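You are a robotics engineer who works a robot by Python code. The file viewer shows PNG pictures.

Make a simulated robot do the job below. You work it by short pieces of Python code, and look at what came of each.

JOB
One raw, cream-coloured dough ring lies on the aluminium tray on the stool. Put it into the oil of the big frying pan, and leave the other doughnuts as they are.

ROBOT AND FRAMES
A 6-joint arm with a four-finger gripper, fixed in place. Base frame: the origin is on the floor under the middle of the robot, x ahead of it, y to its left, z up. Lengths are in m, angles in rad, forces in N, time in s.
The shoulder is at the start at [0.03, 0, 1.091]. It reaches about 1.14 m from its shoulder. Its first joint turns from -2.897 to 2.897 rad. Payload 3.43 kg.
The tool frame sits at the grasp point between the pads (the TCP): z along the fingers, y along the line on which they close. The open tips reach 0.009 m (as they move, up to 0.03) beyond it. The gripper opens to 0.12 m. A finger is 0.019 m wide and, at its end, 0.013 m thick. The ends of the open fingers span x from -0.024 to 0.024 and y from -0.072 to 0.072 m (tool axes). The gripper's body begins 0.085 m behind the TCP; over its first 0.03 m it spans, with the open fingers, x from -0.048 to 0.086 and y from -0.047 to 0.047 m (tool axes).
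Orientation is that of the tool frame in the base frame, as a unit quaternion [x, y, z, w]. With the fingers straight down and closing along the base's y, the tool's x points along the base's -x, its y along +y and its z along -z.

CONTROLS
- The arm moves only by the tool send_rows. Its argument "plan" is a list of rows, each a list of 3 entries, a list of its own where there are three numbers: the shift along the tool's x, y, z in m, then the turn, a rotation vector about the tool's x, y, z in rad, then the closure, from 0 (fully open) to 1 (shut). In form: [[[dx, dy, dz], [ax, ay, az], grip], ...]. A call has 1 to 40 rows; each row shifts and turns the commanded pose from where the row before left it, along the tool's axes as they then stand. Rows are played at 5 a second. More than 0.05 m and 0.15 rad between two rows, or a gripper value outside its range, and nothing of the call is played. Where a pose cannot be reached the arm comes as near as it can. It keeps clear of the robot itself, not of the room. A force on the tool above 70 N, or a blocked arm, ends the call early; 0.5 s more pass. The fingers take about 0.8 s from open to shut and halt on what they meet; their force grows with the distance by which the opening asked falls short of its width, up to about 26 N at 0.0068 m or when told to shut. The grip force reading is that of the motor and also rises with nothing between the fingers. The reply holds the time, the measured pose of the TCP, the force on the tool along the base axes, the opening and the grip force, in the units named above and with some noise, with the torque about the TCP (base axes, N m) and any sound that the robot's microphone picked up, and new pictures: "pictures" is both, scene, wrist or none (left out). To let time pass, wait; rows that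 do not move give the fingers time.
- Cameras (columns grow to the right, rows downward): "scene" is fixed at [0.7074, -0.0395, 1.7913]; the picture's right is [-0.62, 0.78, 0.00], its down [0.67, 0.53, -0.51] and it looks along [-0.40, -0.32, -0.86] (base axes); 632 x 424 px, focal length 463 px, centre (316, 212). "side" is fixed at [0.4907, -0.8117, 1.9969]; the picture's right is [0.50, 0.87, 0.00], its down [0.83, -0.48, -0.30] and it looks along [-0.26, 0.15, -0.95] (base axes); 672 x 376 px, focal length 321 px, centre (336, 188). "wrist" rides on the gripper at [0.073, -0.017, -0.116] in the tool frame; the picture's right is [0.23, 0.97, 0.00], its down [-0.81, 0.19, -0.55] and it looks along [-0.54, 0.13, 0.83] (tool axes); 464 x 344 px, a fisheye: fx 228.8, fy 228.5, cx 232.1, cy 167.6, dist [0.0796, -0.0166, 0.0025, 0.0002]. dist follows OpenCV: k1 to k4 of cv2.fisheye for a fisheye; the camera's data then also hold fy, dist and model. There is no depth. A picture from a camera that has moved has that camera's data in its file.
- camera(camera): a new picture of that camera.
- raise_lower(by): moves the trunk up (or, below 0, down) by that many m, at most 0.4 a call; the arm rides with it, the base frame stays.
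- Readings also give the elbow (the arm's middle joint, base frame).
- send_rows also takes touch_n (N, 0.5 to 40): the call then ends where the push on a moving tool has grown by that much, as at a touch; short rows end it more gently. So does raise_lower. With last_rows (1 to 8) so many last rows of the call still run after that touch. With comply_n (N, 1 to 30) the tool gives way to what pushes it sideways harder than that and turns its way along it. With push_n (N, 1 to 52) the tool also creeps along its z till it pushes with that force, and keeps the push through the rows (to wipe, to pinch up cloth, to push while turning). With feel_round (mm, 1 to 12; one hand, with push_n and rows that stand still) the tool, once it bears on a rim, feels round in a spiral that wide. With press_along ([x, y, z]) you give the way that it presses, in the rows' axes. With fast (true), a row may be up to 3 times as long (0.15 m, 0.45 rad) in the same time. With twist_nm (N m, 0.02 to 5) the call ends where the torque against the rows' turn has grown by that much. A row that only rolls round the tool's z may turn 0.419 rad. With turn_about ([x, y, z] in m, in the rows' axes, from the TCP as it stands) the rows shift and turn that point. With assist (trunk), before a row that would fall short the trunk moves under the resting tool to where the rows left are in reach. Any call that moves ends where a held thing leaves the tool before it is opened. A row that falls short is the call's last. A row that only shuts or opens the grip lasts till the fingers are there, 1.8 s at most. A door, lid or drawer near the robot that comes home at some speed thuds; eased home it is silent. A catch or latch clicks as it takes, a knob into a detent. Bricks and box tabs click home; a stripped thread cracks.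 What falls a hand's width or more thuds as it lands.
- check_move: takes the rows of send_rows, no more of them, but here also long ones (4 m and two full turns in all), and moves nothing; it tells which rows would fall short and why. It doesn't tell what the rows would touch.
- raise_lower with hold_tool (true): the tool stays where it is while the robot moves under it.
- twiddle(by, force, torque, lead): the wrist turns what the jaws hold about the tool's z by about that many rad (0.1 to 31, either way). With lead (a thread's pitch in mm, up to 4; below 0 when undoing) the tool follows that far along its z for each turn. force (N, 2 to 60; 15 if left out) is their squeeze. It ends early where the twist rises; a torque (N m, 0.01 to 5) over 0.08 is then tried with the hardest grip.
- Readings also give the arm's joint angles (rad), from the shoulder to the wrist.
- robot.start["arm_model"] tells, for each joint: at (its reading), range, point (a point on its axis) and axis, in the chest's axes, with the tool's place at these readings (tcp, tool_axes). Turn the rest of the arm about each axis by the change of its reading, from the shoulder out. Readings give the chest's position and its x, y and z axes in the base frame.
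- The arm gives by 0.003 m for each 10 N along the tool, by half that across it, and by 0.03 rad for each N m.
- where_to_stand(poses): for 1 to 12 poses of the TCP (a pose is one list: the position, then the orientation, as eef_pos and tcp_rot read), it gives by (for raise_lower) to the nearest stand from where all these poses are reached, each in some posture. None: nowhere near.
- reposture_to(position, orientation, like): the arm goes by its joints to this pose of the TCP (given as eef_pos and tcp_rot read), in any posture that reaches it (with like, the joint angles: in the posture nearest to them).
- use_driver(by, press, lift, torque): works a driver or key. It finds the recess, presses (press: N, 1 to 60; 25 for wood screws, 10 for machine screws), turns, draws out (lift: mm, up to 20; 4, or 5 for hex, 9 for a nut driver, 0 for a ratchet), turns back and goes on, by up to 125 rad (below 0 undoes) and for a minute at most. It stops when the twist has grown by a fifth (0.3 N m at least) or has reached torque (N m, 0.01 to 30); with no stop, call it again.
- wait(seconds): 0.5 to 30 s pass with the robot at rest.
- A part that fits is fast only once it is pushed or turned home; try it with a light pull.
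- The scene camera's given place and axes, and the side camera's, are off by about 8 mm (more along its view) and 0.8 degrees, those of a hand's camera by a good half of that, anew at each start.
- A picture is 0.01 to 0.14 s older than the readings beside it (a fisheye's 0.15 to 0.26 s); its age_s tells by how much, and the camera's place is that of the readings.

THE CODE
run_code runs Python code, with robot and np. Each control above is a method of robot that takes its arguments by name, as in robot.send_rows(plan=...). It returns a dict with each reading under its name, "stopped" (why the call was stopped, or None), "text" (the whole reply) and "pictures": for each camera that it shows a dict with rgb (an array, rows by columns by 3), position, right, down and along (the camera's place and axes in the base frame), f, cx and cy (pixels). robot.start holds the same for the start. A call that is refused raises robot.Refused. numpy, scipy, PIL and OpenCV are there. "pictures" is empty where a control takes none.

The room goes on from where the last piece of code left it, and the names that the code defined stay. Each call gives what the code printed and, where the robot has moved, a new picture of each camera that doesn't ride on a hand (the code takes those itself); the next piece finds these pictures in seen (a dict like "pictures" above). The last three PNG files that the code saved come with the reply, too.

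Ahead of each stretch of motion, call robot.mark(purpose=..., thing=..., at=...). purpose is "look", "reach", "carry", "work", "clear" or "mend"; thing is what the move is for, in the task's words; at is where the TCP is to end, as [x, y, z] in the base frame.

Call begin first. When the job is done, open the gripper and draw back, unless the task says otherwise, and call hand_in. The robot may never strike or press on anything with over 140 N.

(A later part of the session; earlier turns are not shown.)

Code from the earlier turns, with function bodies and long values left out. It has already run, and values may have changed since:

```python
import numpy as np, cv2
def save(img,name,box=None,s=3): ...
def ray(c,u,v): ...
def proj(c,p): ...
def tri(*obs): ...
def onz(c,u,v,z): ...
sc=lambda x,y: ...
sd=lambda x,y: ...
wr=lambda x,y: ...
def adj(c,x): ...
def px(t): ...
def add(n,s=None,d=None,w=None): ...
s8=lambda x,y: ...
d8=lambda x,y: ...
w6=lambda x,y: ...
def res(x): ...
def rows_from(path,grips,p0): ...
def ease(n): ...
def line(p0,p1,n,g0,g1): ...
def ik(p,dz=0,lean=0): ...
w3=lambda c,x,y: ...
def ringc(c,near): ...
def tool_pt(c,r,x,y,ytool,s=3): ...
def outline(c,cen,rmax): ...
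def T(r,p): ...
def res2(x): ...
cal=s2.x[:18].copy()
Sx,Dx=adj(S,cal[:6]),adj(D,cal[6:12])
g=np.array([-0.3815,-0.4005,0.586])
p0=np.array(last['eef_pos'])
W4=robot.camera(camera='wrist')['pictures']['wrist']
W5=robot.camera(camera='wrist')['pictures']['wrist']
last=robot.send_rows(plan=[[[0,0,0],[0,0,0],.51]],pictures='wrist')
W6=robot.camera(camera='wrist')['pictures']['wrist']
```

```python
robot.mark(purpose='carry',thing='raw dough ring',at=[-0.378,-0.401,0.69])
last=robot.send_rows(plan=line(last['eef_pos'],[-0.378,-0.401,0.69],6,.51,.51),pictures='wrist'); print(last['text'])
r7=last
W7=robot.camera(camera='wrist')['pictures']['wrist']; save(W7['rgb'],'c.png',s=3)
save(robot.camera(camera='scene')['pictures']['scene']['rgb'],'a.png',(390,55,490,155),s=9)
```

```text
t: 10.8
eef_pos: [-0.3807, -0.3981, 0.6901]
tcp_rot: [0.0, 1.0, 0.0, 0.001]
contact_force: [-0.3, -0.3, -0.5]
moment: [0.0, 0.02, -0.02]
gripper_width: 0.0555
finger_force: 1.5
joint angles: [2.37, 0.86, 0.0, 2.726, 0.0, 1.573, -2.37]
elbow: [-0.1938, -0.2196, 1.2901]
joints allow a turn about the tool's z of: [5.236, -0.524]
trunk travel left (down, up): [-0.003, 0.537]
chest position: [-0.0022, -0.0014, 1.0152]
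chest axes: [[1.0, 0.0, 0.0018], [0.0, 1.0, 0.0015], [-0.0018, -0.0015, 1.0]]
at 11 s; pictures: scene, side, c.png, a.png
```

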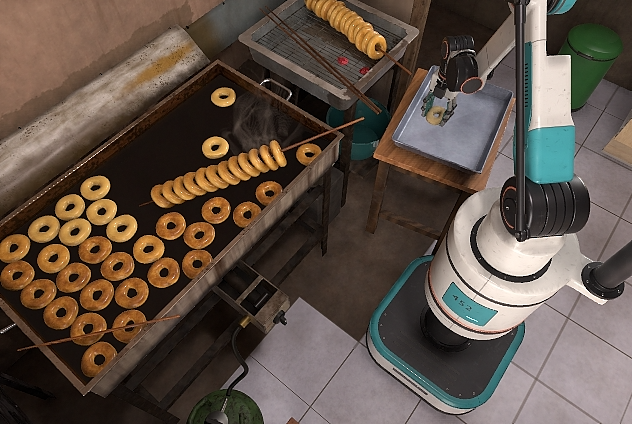

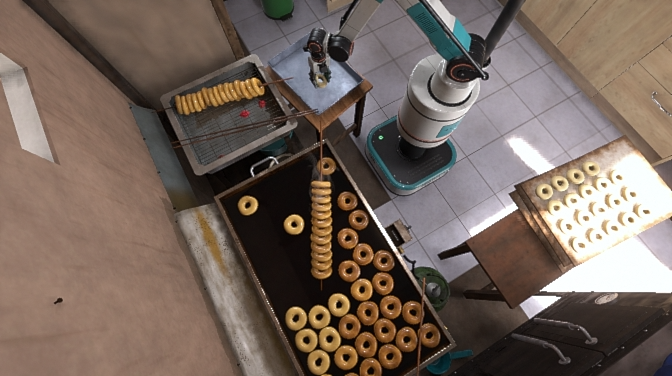

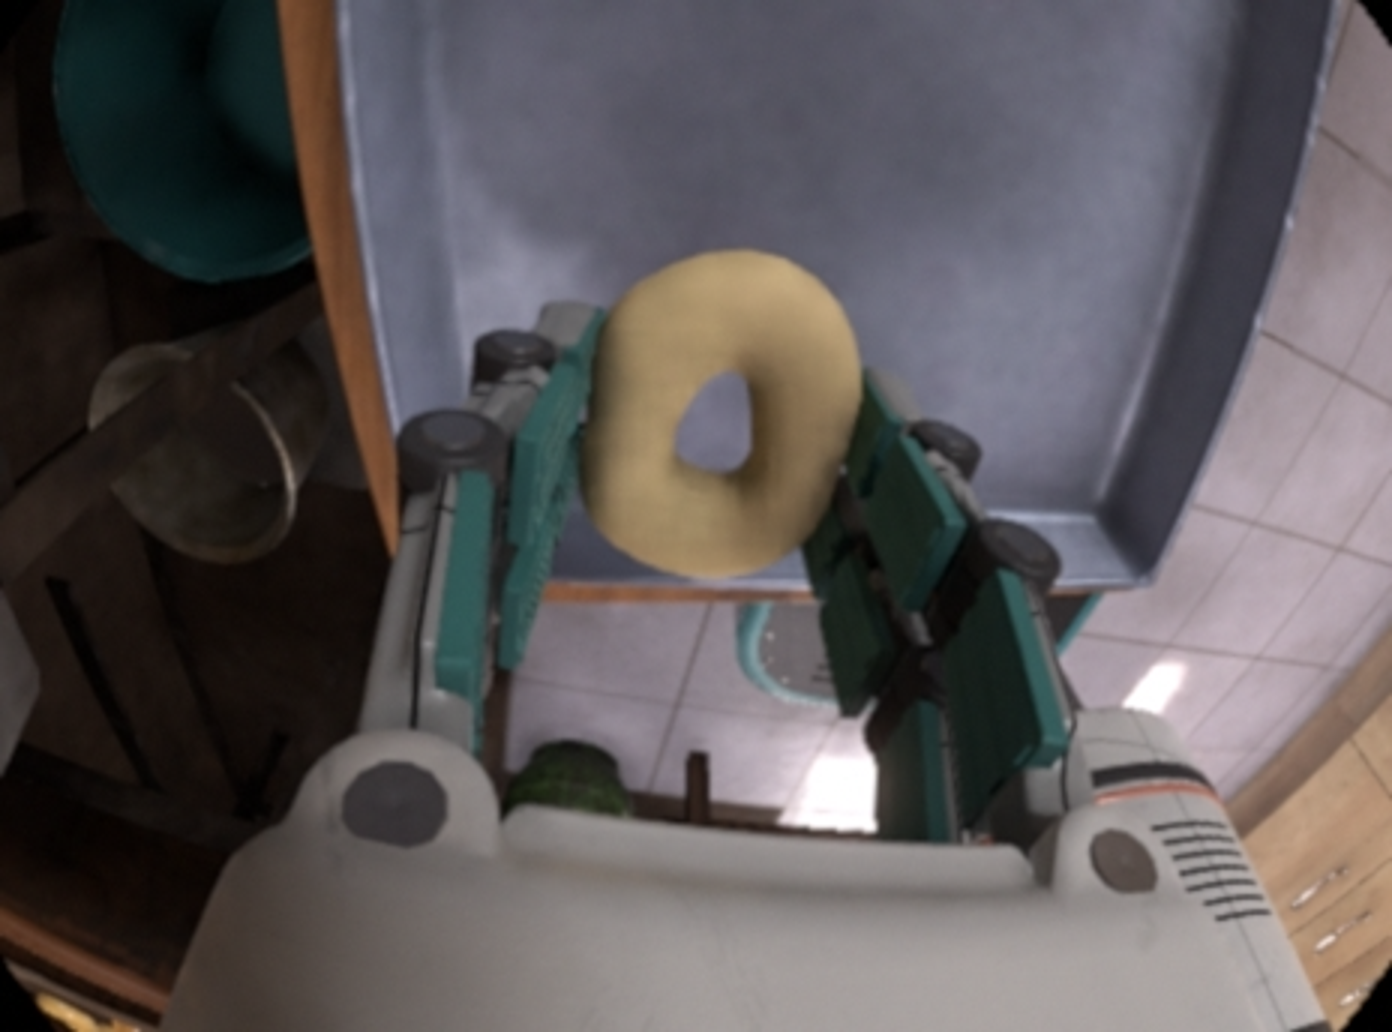

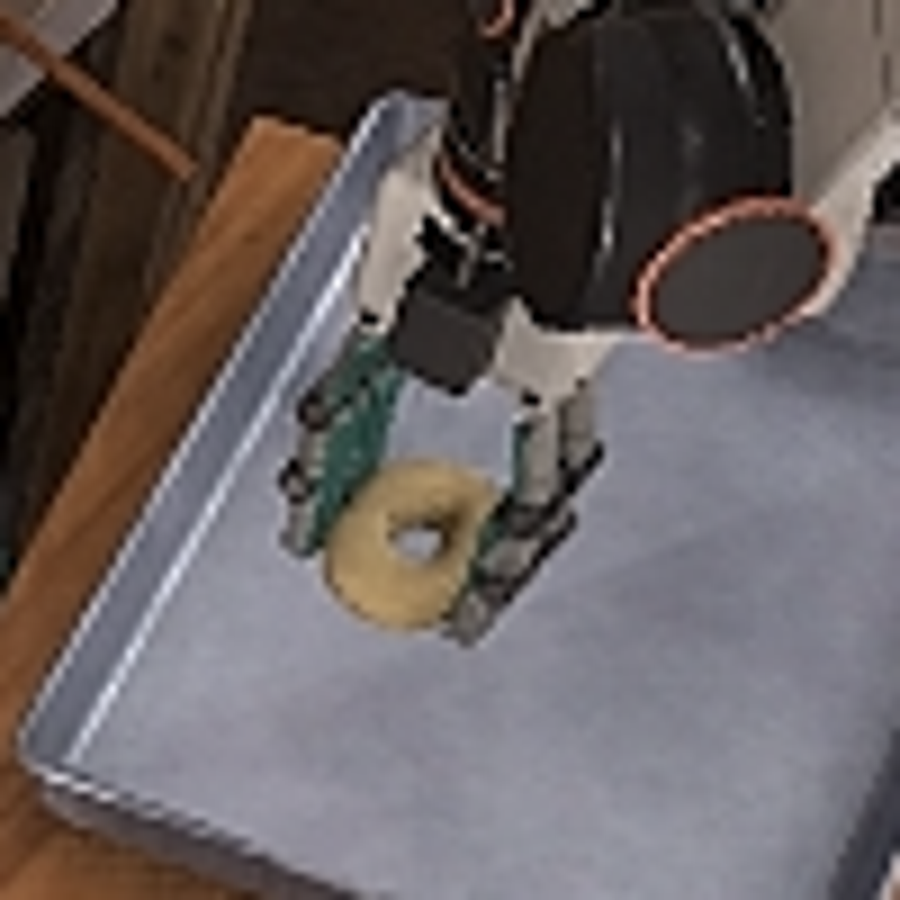

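```python
p0=np.array(last['eef_pos']);p1=np.array([-0.37,-0.39,0.99]);p2=np.array([0.01,-0.74,0.97]);p3=np.array([0.058,-0.795,0.815])
s=ease(26)
path=[(1-a)**3*p0+3*a*(1-a)**2*p1+3*a*a*(1-a)*p2+a**3*p3 for a in s]
print(np.array(path).round(3))
rows=rows_from(path,[.51]*26,p0);mx=max(np.linalg.norm(r[0]) for r in rows);print(mx)
ck=robot.check_move(plan=rows)['text'];print(ck)
ok=all(p[2]>.86 for p in path if -.73<p[1]<-.45)
if ok and mx<.05 and 'every row' in ck:
    robot.mark(purpose='carry',thing='raw dough ring',at=p3.tolist())
    last=robot.send_rows(plan=rows,pictures='wrist'); print(last['text'])
    r8=last
    W8=robot.camera(camera='wrist')['pictures']['wrist']; save(W8['rgb'],'c.png',s=3)
    S8=robot.camera(camera='scene')['pictures']['scene'];save(S8['rgb'],'a.png',(170,30,350,190),s=6)
    D8=robot.camera(camera='side')['pictures']['side'];save(D8['rgb'],'b.png',(205,125,355,255),s=7)
```

```text
[[-0.381 -0.398  0.693]
 [-0.38  -0.398  0.703]
 [-0.379 -0.398  0.718]
 [-0.375 -0.4    0.739]
 [-0.37  -0.404  0.762]
 [-0.361 -0.411  0.788]
 [-0.347 -0.421  0.815]
 [-0.329 -0.436  0.842]
 [-0.306 -0.456  0.866]
 [-0.279 -0.48   0.887]
 [-0.247 -0.508  0.904]
 [-0.212 -0.54   0.916]
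 [-0.175 -0.573  0.923]
 [-0.138 -0.607  0.925]
 [-0.102 -0.64   0.923]
 [-0.069 -0.672  0.917]
 [-0.038 -0.7    0.907]
 [-0.012 -0.725  0.895]
 [ 0.009 -0.745  0.881]
 [ 0.026 -0.762  0.867]
 [ 0.038 -0.774  0.853]
 [ 0.047 -0.783  0.84 ]
 [ 0.052 -0.789  0.83 ]
 [ 0.056 -0.792  0.822]
 [ 0.057 -0.794  0.817]
 [ 0.058 -0.795  0.815]]
0.05031743892076187
every row is in reach
at 11 s; pictures: scene, side
```

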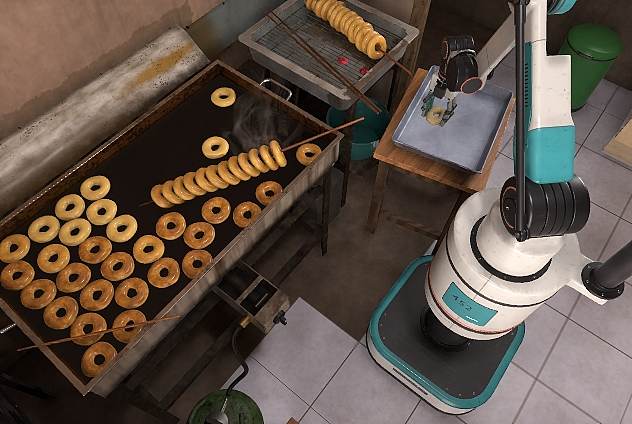

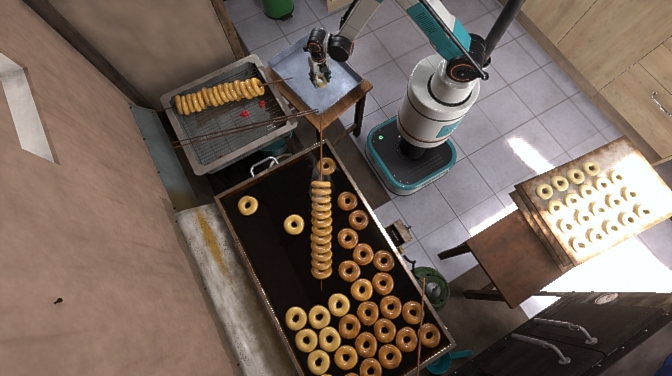

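```python
s=ease(28)
path=[(1-a)**3*p0+3*a*(1-a)**2*p1+3*a*a*(1-a)*p2+a**3*p3 for a in s]
rows=rows_from(path,[.51]*28,p0)
robot.mark(purpose='carry',thing='raw dough ring',at=p3.tolist())
last=robot.send_rows(plan=rows,pictures='wrist'); print(last['text'])
r8=last
W8=robot.camera(camera='wrist')['pictures']['wrist']; save(W8['rgb'],'c.png',s=3)
S8=robot.camera(camera='scene')['pictures']['scene'];save(S8['rgb'],'a.png',(170,30,350,190),s=6)
D8=robot.camera(camera='side')['pictures']['side'];save(D8['rgb'],'b.png',(205,125,355,255),s=7)
```

```text
t: 17.3
eef_pos: [0.0582, -0.796, 0.8158]
tcp_rot: [0.0, 1.0, 0.0, 0.001]
contact_force: [-0.2, -0.9, -0.3]
moment: [-0.01, -0.02, 0.03]
gripper_width: 0.0555
finger_force: 1.4
joint angles: [1.536, 1.011, 0.0, 2.047, 0.002, 1.569, -1.536]
elbow: [0.0427, -0.3533, 1.2374]
joints allow a turn about the tool's z of: [4.538, -1.396]
trunk travel left (down, up): [-0.003, 0.537]
chest position: [0.0012, -0.0035, 1.0152]
chest axes: [[1.0, 0.0, -0.0004], [0.0, 1.0, 0.0034], [0.0004, -0.0034, 1.0]]
at 17 s; pictures: scene, side, c.png, a.png, b.png
```

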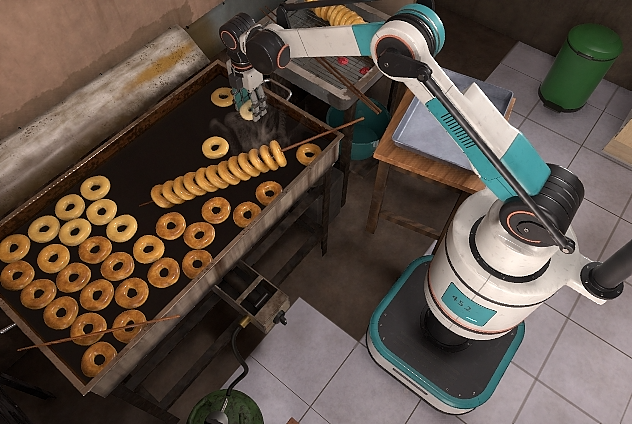

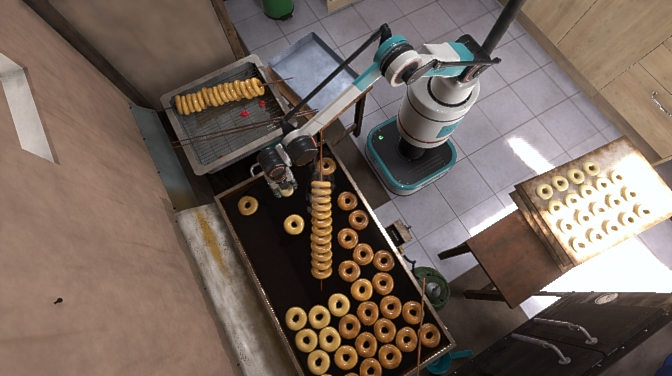

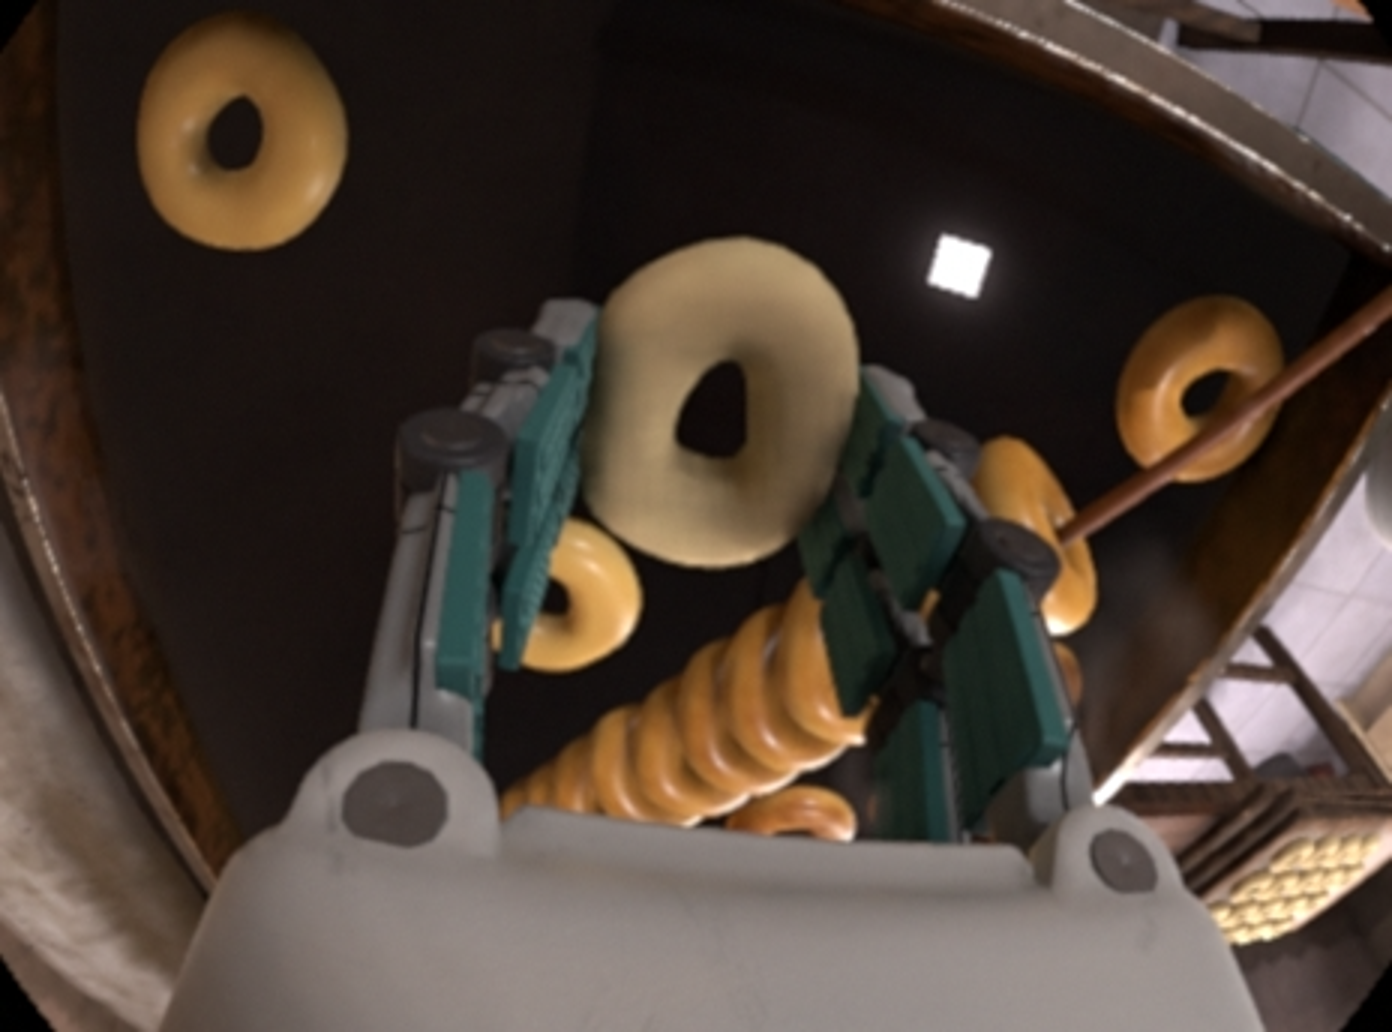

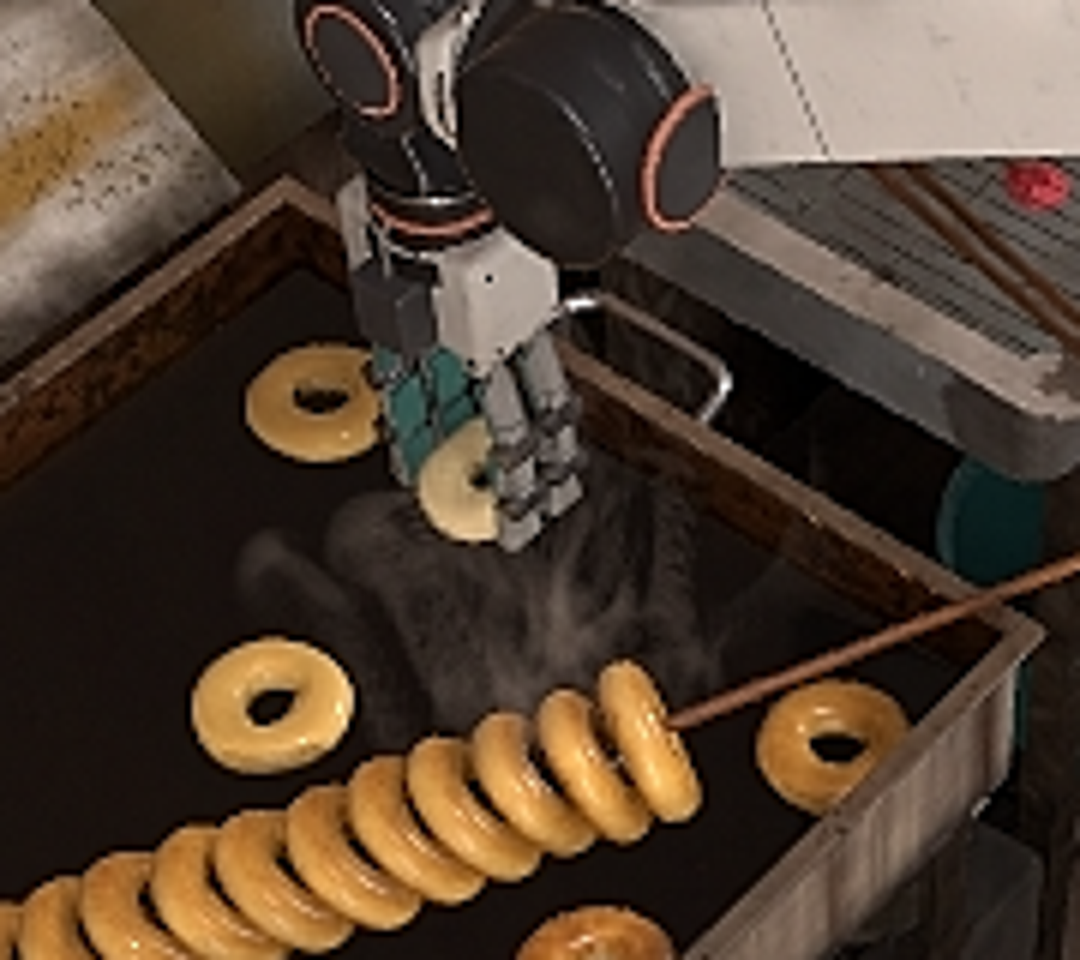

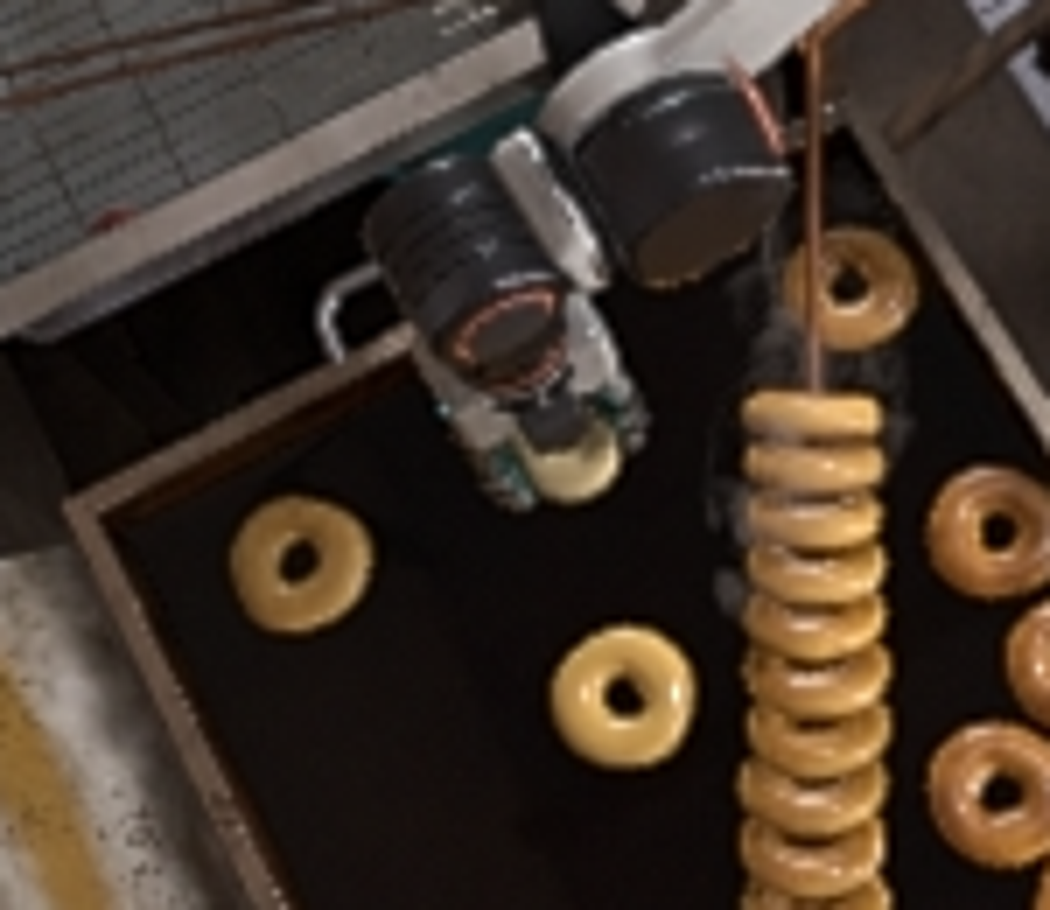

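```python
c8=adj(W8,cal[12:])
s6=lambda x,y:(Sx,170+x/6-.5,30+y/6-.5)
d7=lambda x,y:(Dx,205+x/7-.5,125+y/7-.5)
for c in (c8,W8):
    print('d0',tri(w3(c,237,132),s6(321,402),d7(301,563)))
    print('d1',tri(w3(c,556,598),s6(273,705),d7(623,696)))
    print('d2',tri(w3(c,1205,392),s6(834,745),d7(850,287)))
    print('oil corner near',tri(w3(c,1350,255),d7(845,140)))
print('oil corner far',tri(s6(299,265),d7(122,527)))
for dx in(-.024,.024):
  for dy in(-.034,.034):
    p=T(r8,[dx,dy,.027]);print(dx,dy,((proj(Sx,p)+.5-[170,30])*6).round(),((proj(Dx,p)+.5-[205,125])*7).round())
for z in(.70,.705,.71,.715,.72):
    print(z,'far wall oil line wrist',[onz(*w3(c8,x,y),z)[1] for x,y in[(57,60),(72,300),(120,540),(235,820)]],'scene',[onz(*s6(x,y),z)[:2] for x,y in[(299,265),(150,380),(5,490)]])
print('rim inner',[onz(*w3(c8,x,y),.756)[1] for x,y in[(5,400),(70,610),(215,885)]],[onz(*s6(x,y),.756)[:2] for x,y in[(285,200),(5,415)]],onz(*d7(100,515),.756))
g=lambda im,k:(255*np.clip(im/255.*k,0,1)**.6)
save(g(W8['rgb'],2),'c.png',s=3);save(g(S8['rgb'],2),'a.png',(170,30,350,190),s=6);save(g(D8['rgb'],2),'b.png',(205,125,355,255),s=7)
```

```text
d0 (array([ 0.0226, -0.9641,  0.7084]), [0.002, 0.002, 0.0022])
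d1 (array([ 0.1898, -0.8325,  0.7115]), [0.0029, 0.0016, 0.0015])
d2 (array([ 0.0331, -0.5979,  0.7127]), [0.0022, 0.0023, 0.0016])
oil corner near (array([-0.0497, -0.5523,  0.7124]), [0.0037, 0.0037])
d0 (array([ 0.0217, -0.9648,  0.7072]), [0.0026, 0.0022, 0.0029])
d1 (array([ 0.1899, -0.8317,  0.712 ]), [0.004, 0.002, 0.0022])
d2 (array([ 0.0318, -0.5973,  0.7128]), [0.0049, 0.0036, 0.0022])
oil corner near (array([-0.0519, -0.5516,  0.7122]), [0.0017, 0.0017])
oil corner far (array([-0.0432, -1.0444,  0.7155]), [0.0024, 0.0024])
-0.024 -0.034 [408. 475.] [523. 501.]
-0.024 0.034 [510. 540.] [631. 443.]
0.024 -0.034 [475. 420.] [484. 430.]
0.024 0.034 [577. 483.] [592. 373.]
0.7 far wall oil line wrist [np.float64(-1.0586), np.float64(-1.0601), np.float64(-1.064), np.float64(-1.06)] scene [array([-0.0513, -1.0589]), array([ 0.0646, -1.0578]), array([ 0.1698, -1.0579])]
0.705 far wall oil line wrist [np.float64(-1.0533), np.float64(-1.0548), np.float64(-1.0586), np.float64(-1.0546)] scene [array([-0.0479, -1.0542]), array([ 0.0675, -1.0532]), array([ 0.1722, -1.0533])]
0.71 far wall oil line wrist [np.float64(-1.048), np.float64(-1.0494), np.float64(-1.0532), np.float64(-1.0493)] scene [array([-0.0444, -1.0496]), array([ 0.0704, -1.0486]), array([ 0.1747, -1.0487])]
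0.715 far wall oil line wrist [np.float64(-1.0427), np.float64(-1.0441), np.float64(-1.0478), np.float64(-1.044)] scene [array([-0.041, -1.045]), array([ 0.0733, -1.044 ]), array([ 0.1771, -1.0441])]
0.72 far wall oil line wrist [np.float64(-1.0374), np.float64(-1.0388), np.float64(-1.0424), np.float64(-1.0387)] scene [array([-0.0375, -1.0403]), array([ 0.0763, -1.0394]), array([ 0.1795, -1.0395])]
rim inner [np.float64(-1.0484), np.float64(-1.0519), np.float64(-1.0524)] [array([-0.0442, -1.0491]), array([ 0.1617, -1.0455])] [-0.0414 -1.0444  0.756 ]
at 17 s; pictures: c.png, a.png, b.png
```

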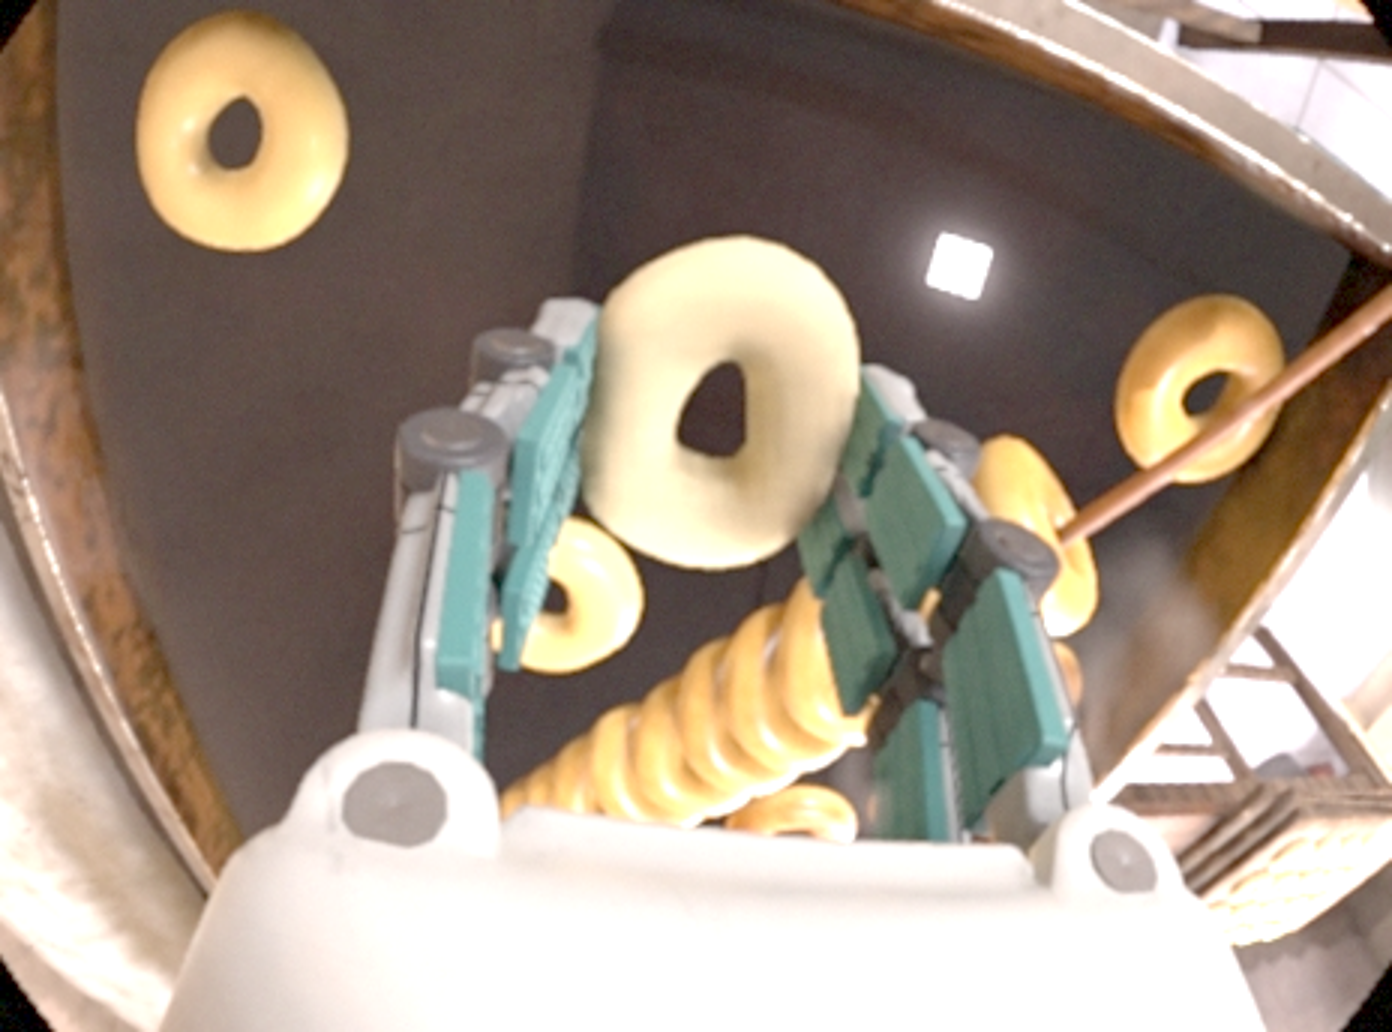

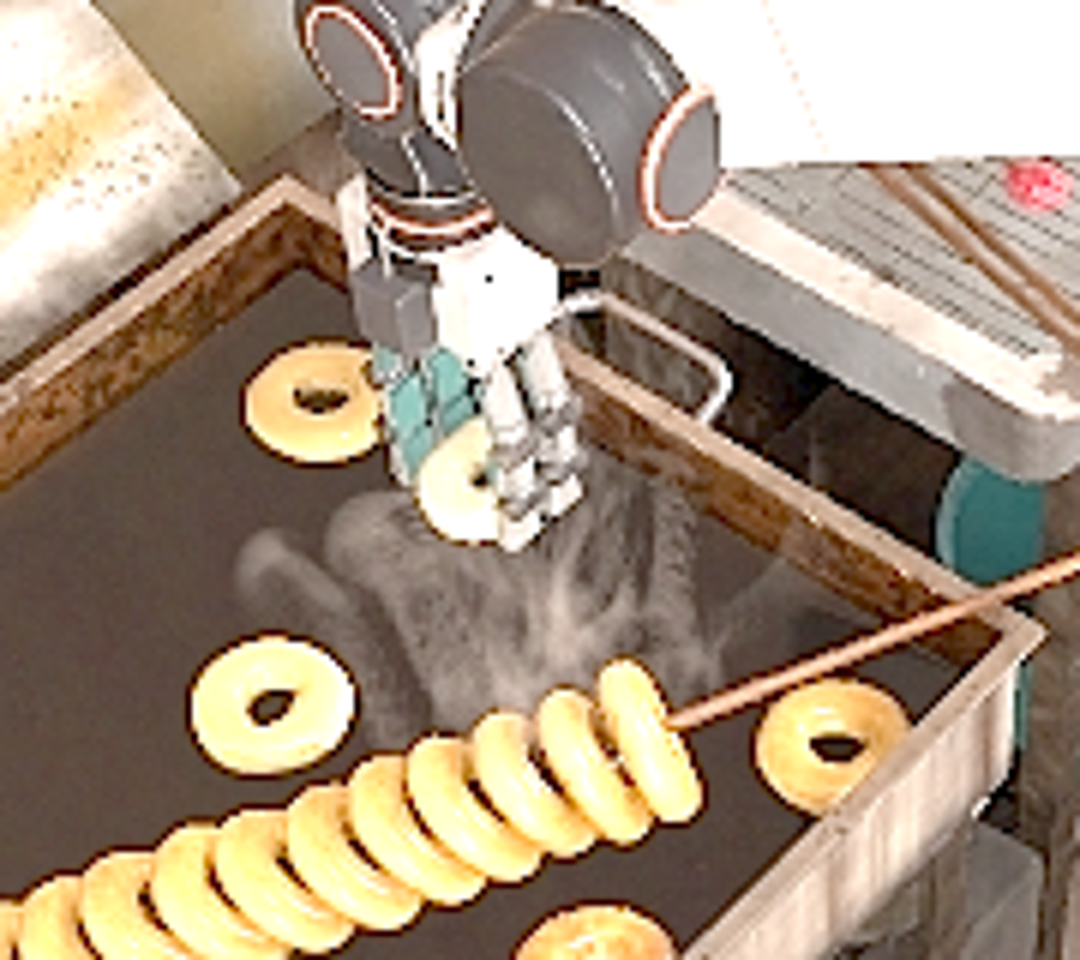

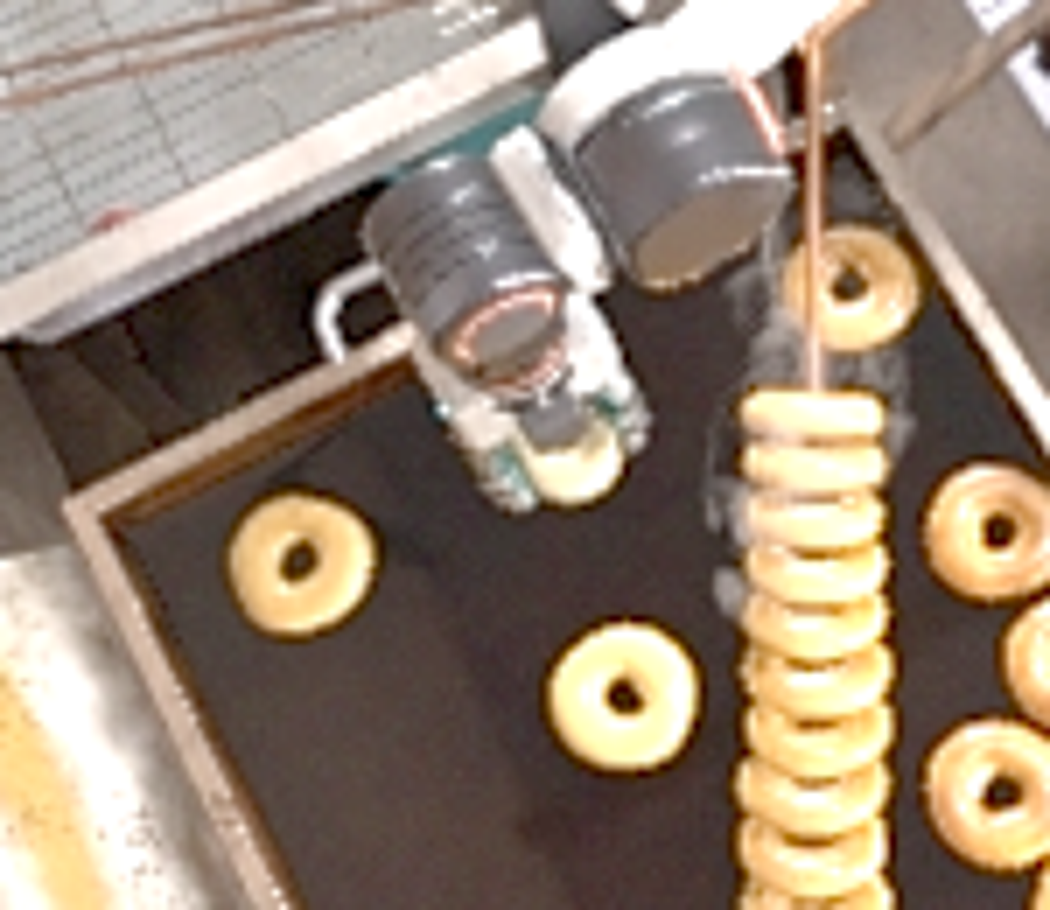

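```python
tg=[0.058,-0.795,0.747]
robot.mark(purpose='carry',thing='raw dough ring',at=tg)
last=robot.send_rows(plan=line(p3,tg,7,.51,.51),pictures='wrist'); print(last['text'])
r9=last
W9=robot.camera(camera='wrist')['pictures']['wrist']; save(W9['rgb'],'c.png',s=3)
S9=robot.camera(camera='scene')['pictures']['scene'];save(S9['rgb'],'a.png',(170,30,350,190),s=6)
```

```text
t: 19.0
eef_pos: [0.0585, -0.7968, 0.7465]
tcp_rot: [0.0, 1.0, 0.0, 0.001]
contact_force: [-0.6, 0.2, -0.5]
moment: [0.04, -0.01, -0.01]
gripper_width: 0.0555
finger_force: 0.6
joint angles: [1.536, 1.107, 0.0, 2.145, 0.002, 1.569, -1.536]
elbow: [0.0433, -0.3696, 1.1979]
joints allow a turn about the tool's z of: [4.538, -1.396]
trunk travel left (down, up): [-0.003, 0.537]
chest position: [0.0013, -0.0036, 1.0152]
chest axes: [[1.0, 0.0, -0.0005], [0.0, 1.0, 0.0035], [0.0005, -0.0035, 1.0]]
at 19 s; pictures: scene, side, c.png, a.png
```

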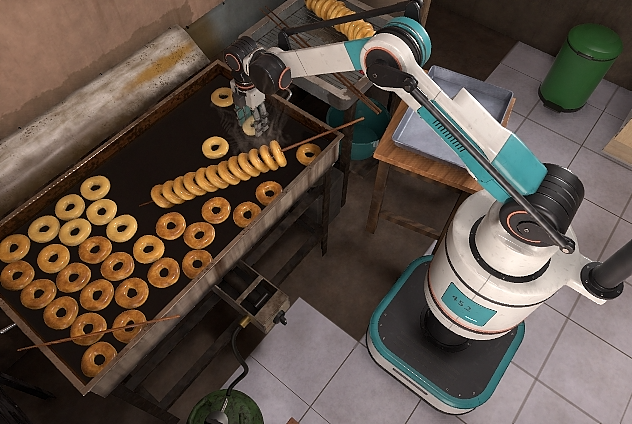

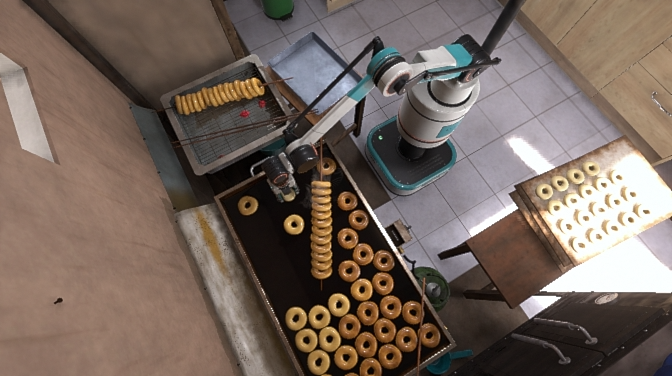

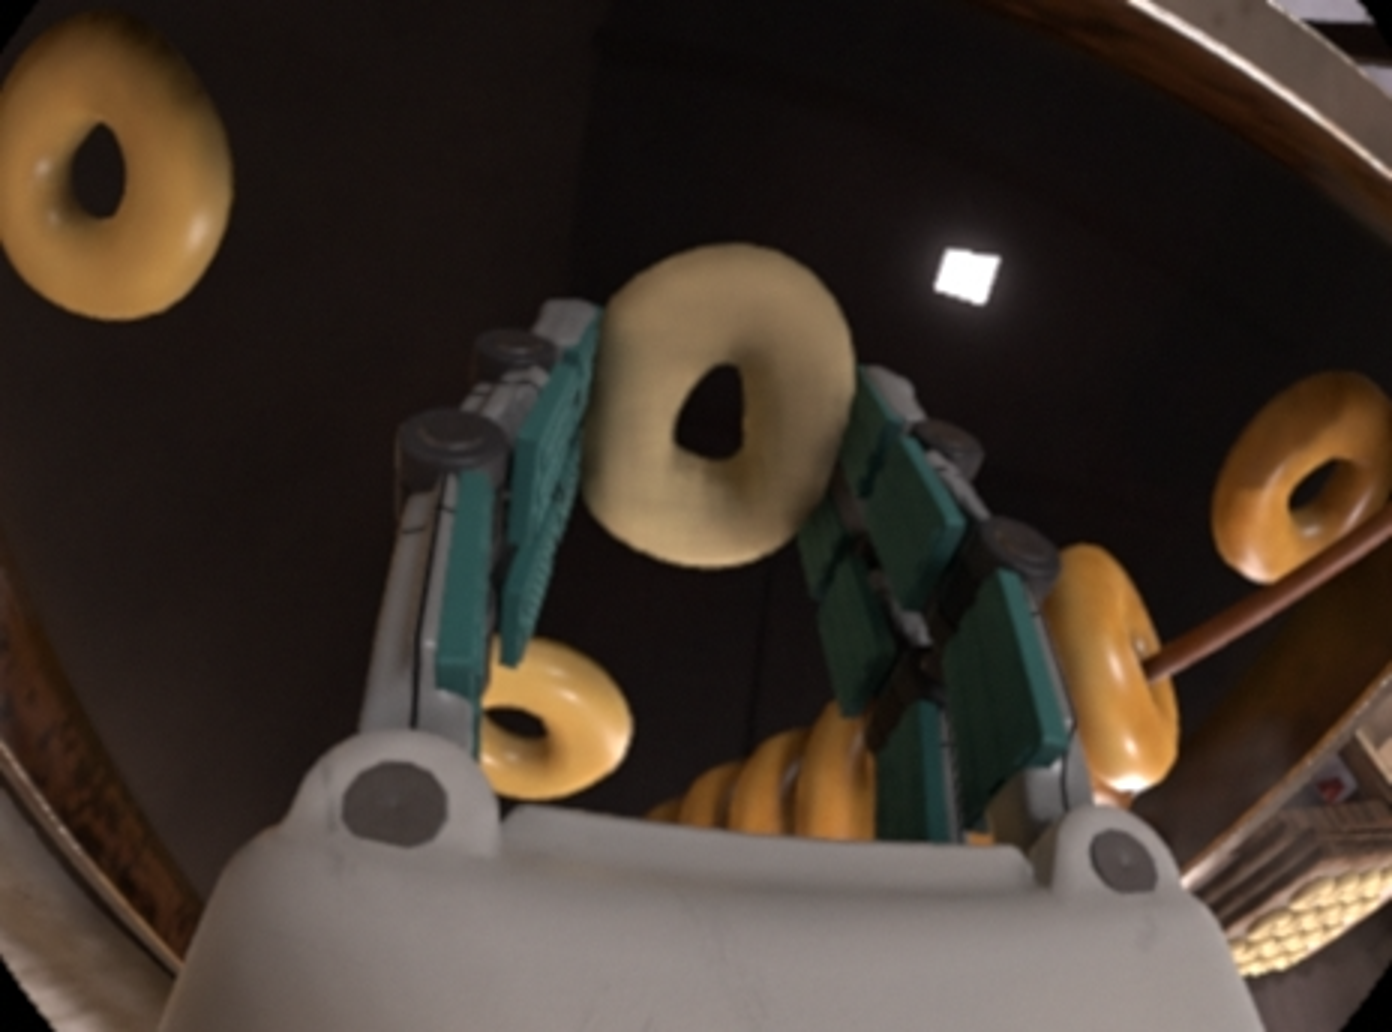

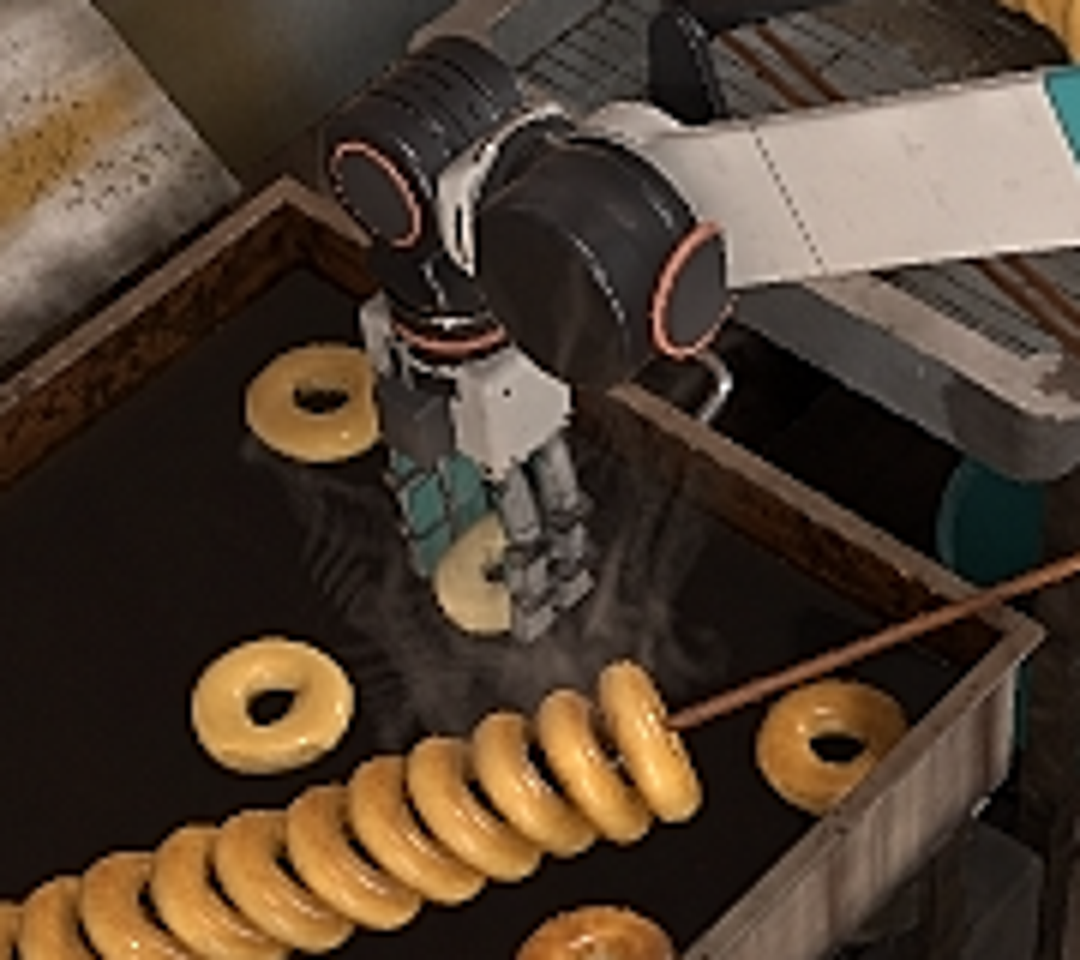

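```python
c9=adj(W9,cal[12:])
print(tri(w3(c8,237,132),w3(c9,99,171)),tri(w3(c8,1205,392),w3(c9,1312,484)))
end=np.array([0.058,-0.73,0.96])
robot.mark(purpose='clear',thing='raw dough ring',at=end.tolist())
p0=np.array(tg);c=np.array([0.058,-0.795,0.88]);s=ease(10)
path=[p0]*4+[(1-a)**2*p0+2*a*(1-a)*c+a*a*end for a in s]
grips=[.45,.38,.31,.25]+list(.25*(1-s))
last=robot.send_rows(plan=rows_from(path,grips,p0),pictures='wrist'); print(last['text'],last['stopped'])
W10=robot.camera(camera='wrist')['pictures']['wrist']; save(W10['rgb'],'c.png',s=3)
S10=robot.camera(camera='scene')['pictures']['scene'];save(S10['rgb'],'a.png',(170,30,350,190),s=6)
```

```text
(array([ 0.0214, -0.9643,  0.7078]), [0.0007, 0.0007]) (array([ 0.0319, -0.5954,  0.7105]), [0.0006, 0.0006])
t: 23.0
eef_pos: [0.0594, -0.7318, 0.9609]
tcp_rot: [0.0, 1.0, 0.0, 0.001]
contact_force: [-0.1, -1.1, -0.5]
moment: [-0.04, 0.04, 0.0]
gripper_width: 0.1176
finger_force: 0.1
joint angles: [1.532, 0.698, 0.0, 1.911, 0.002, 1.571, -1.532]
elbow: [0.0389, -0.2671, 1.3329]
joints allow a turn about the tool's z of: [4.538, -1.396]
trunk travel left (down, up): [-0.003, 0.537]
chest position: [0.0003, -0.0031, 1.0153]
chest axes: [[1.0, 0.0, -0.0004], [0.0, 1.0, 0.0028], [0.0004, -0.0028, 1.0]] None
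at 23 s; pictures: scene, side, c.png, a.png
```

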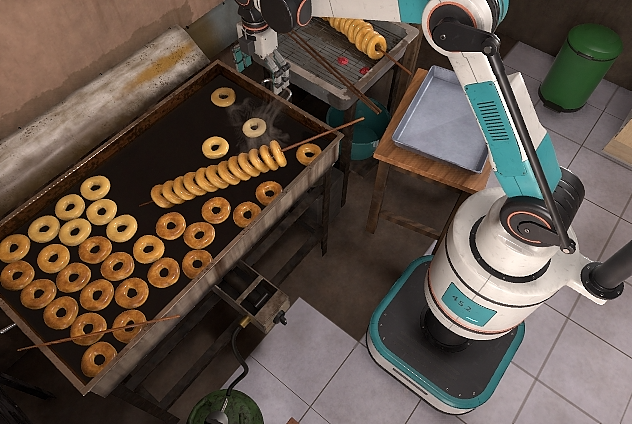

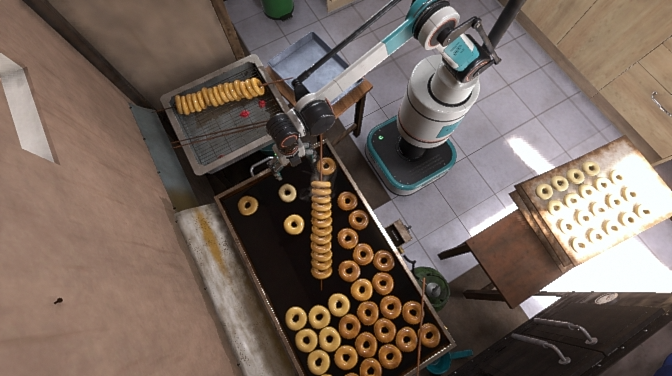

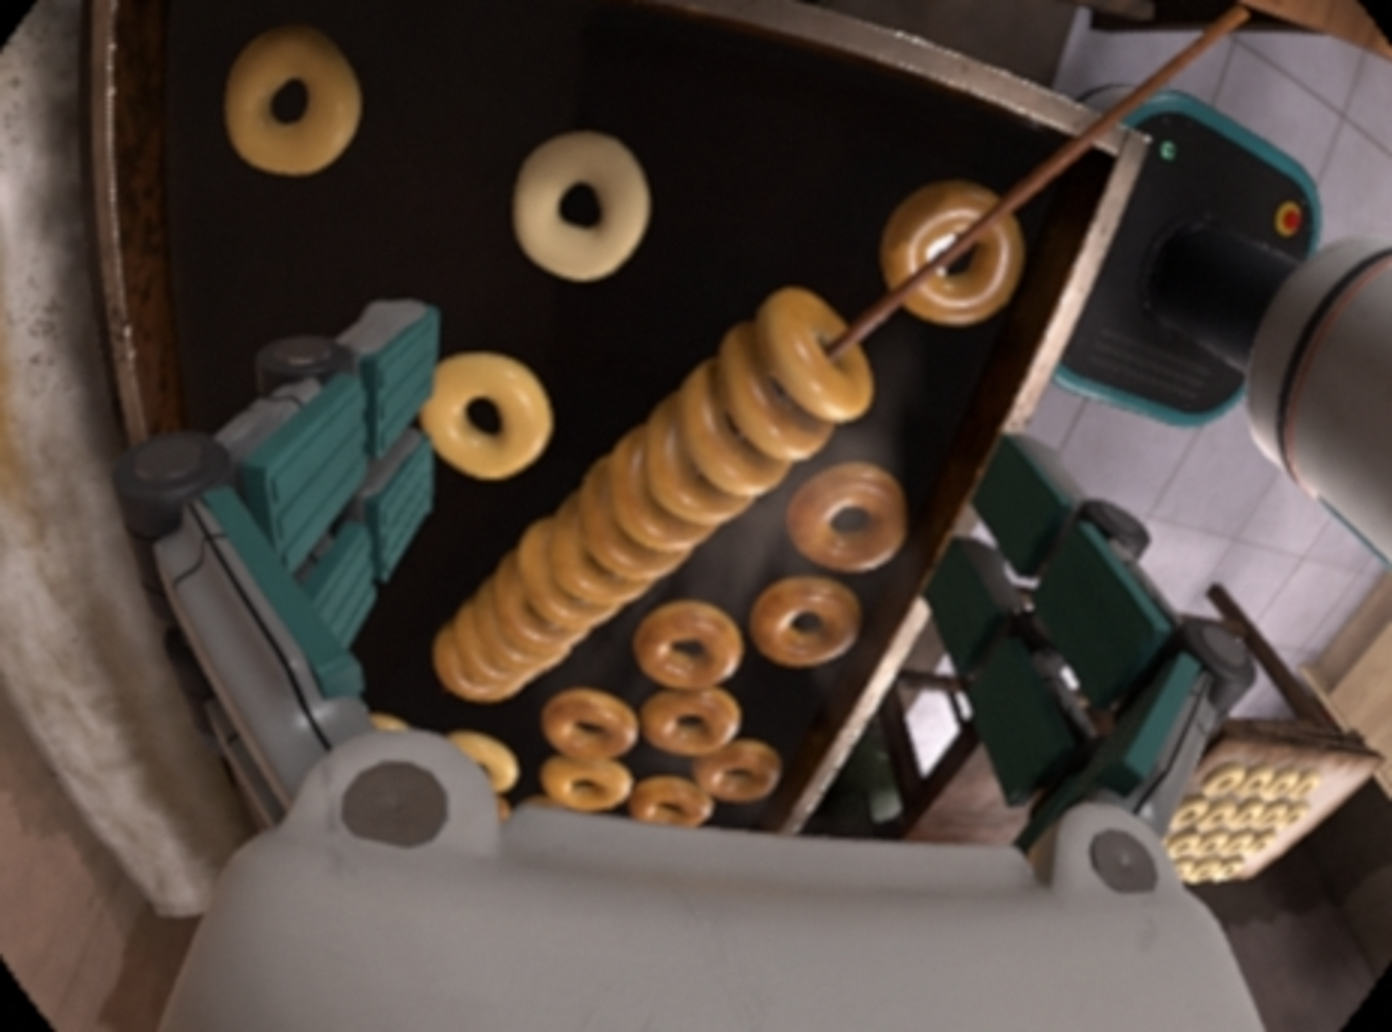

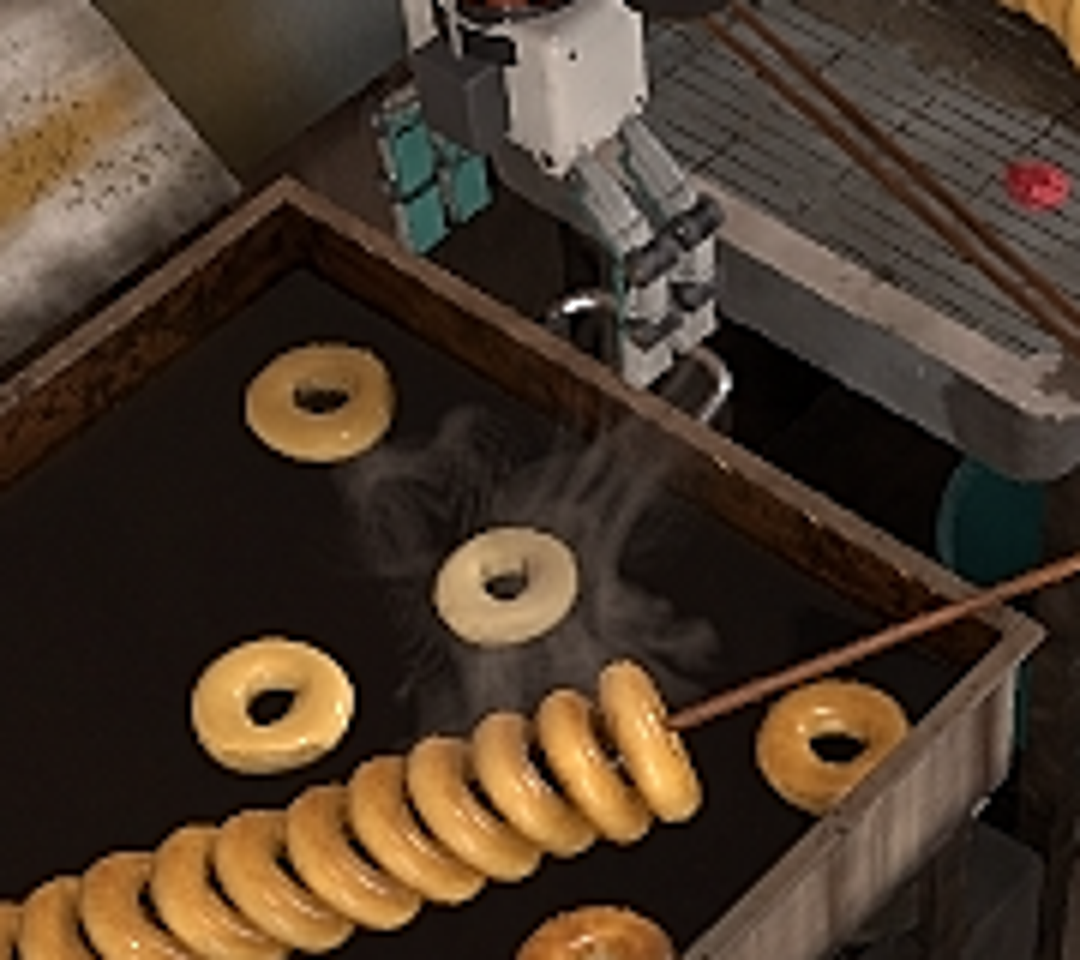

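Request:
hand_in()

```text
Handed in.
```

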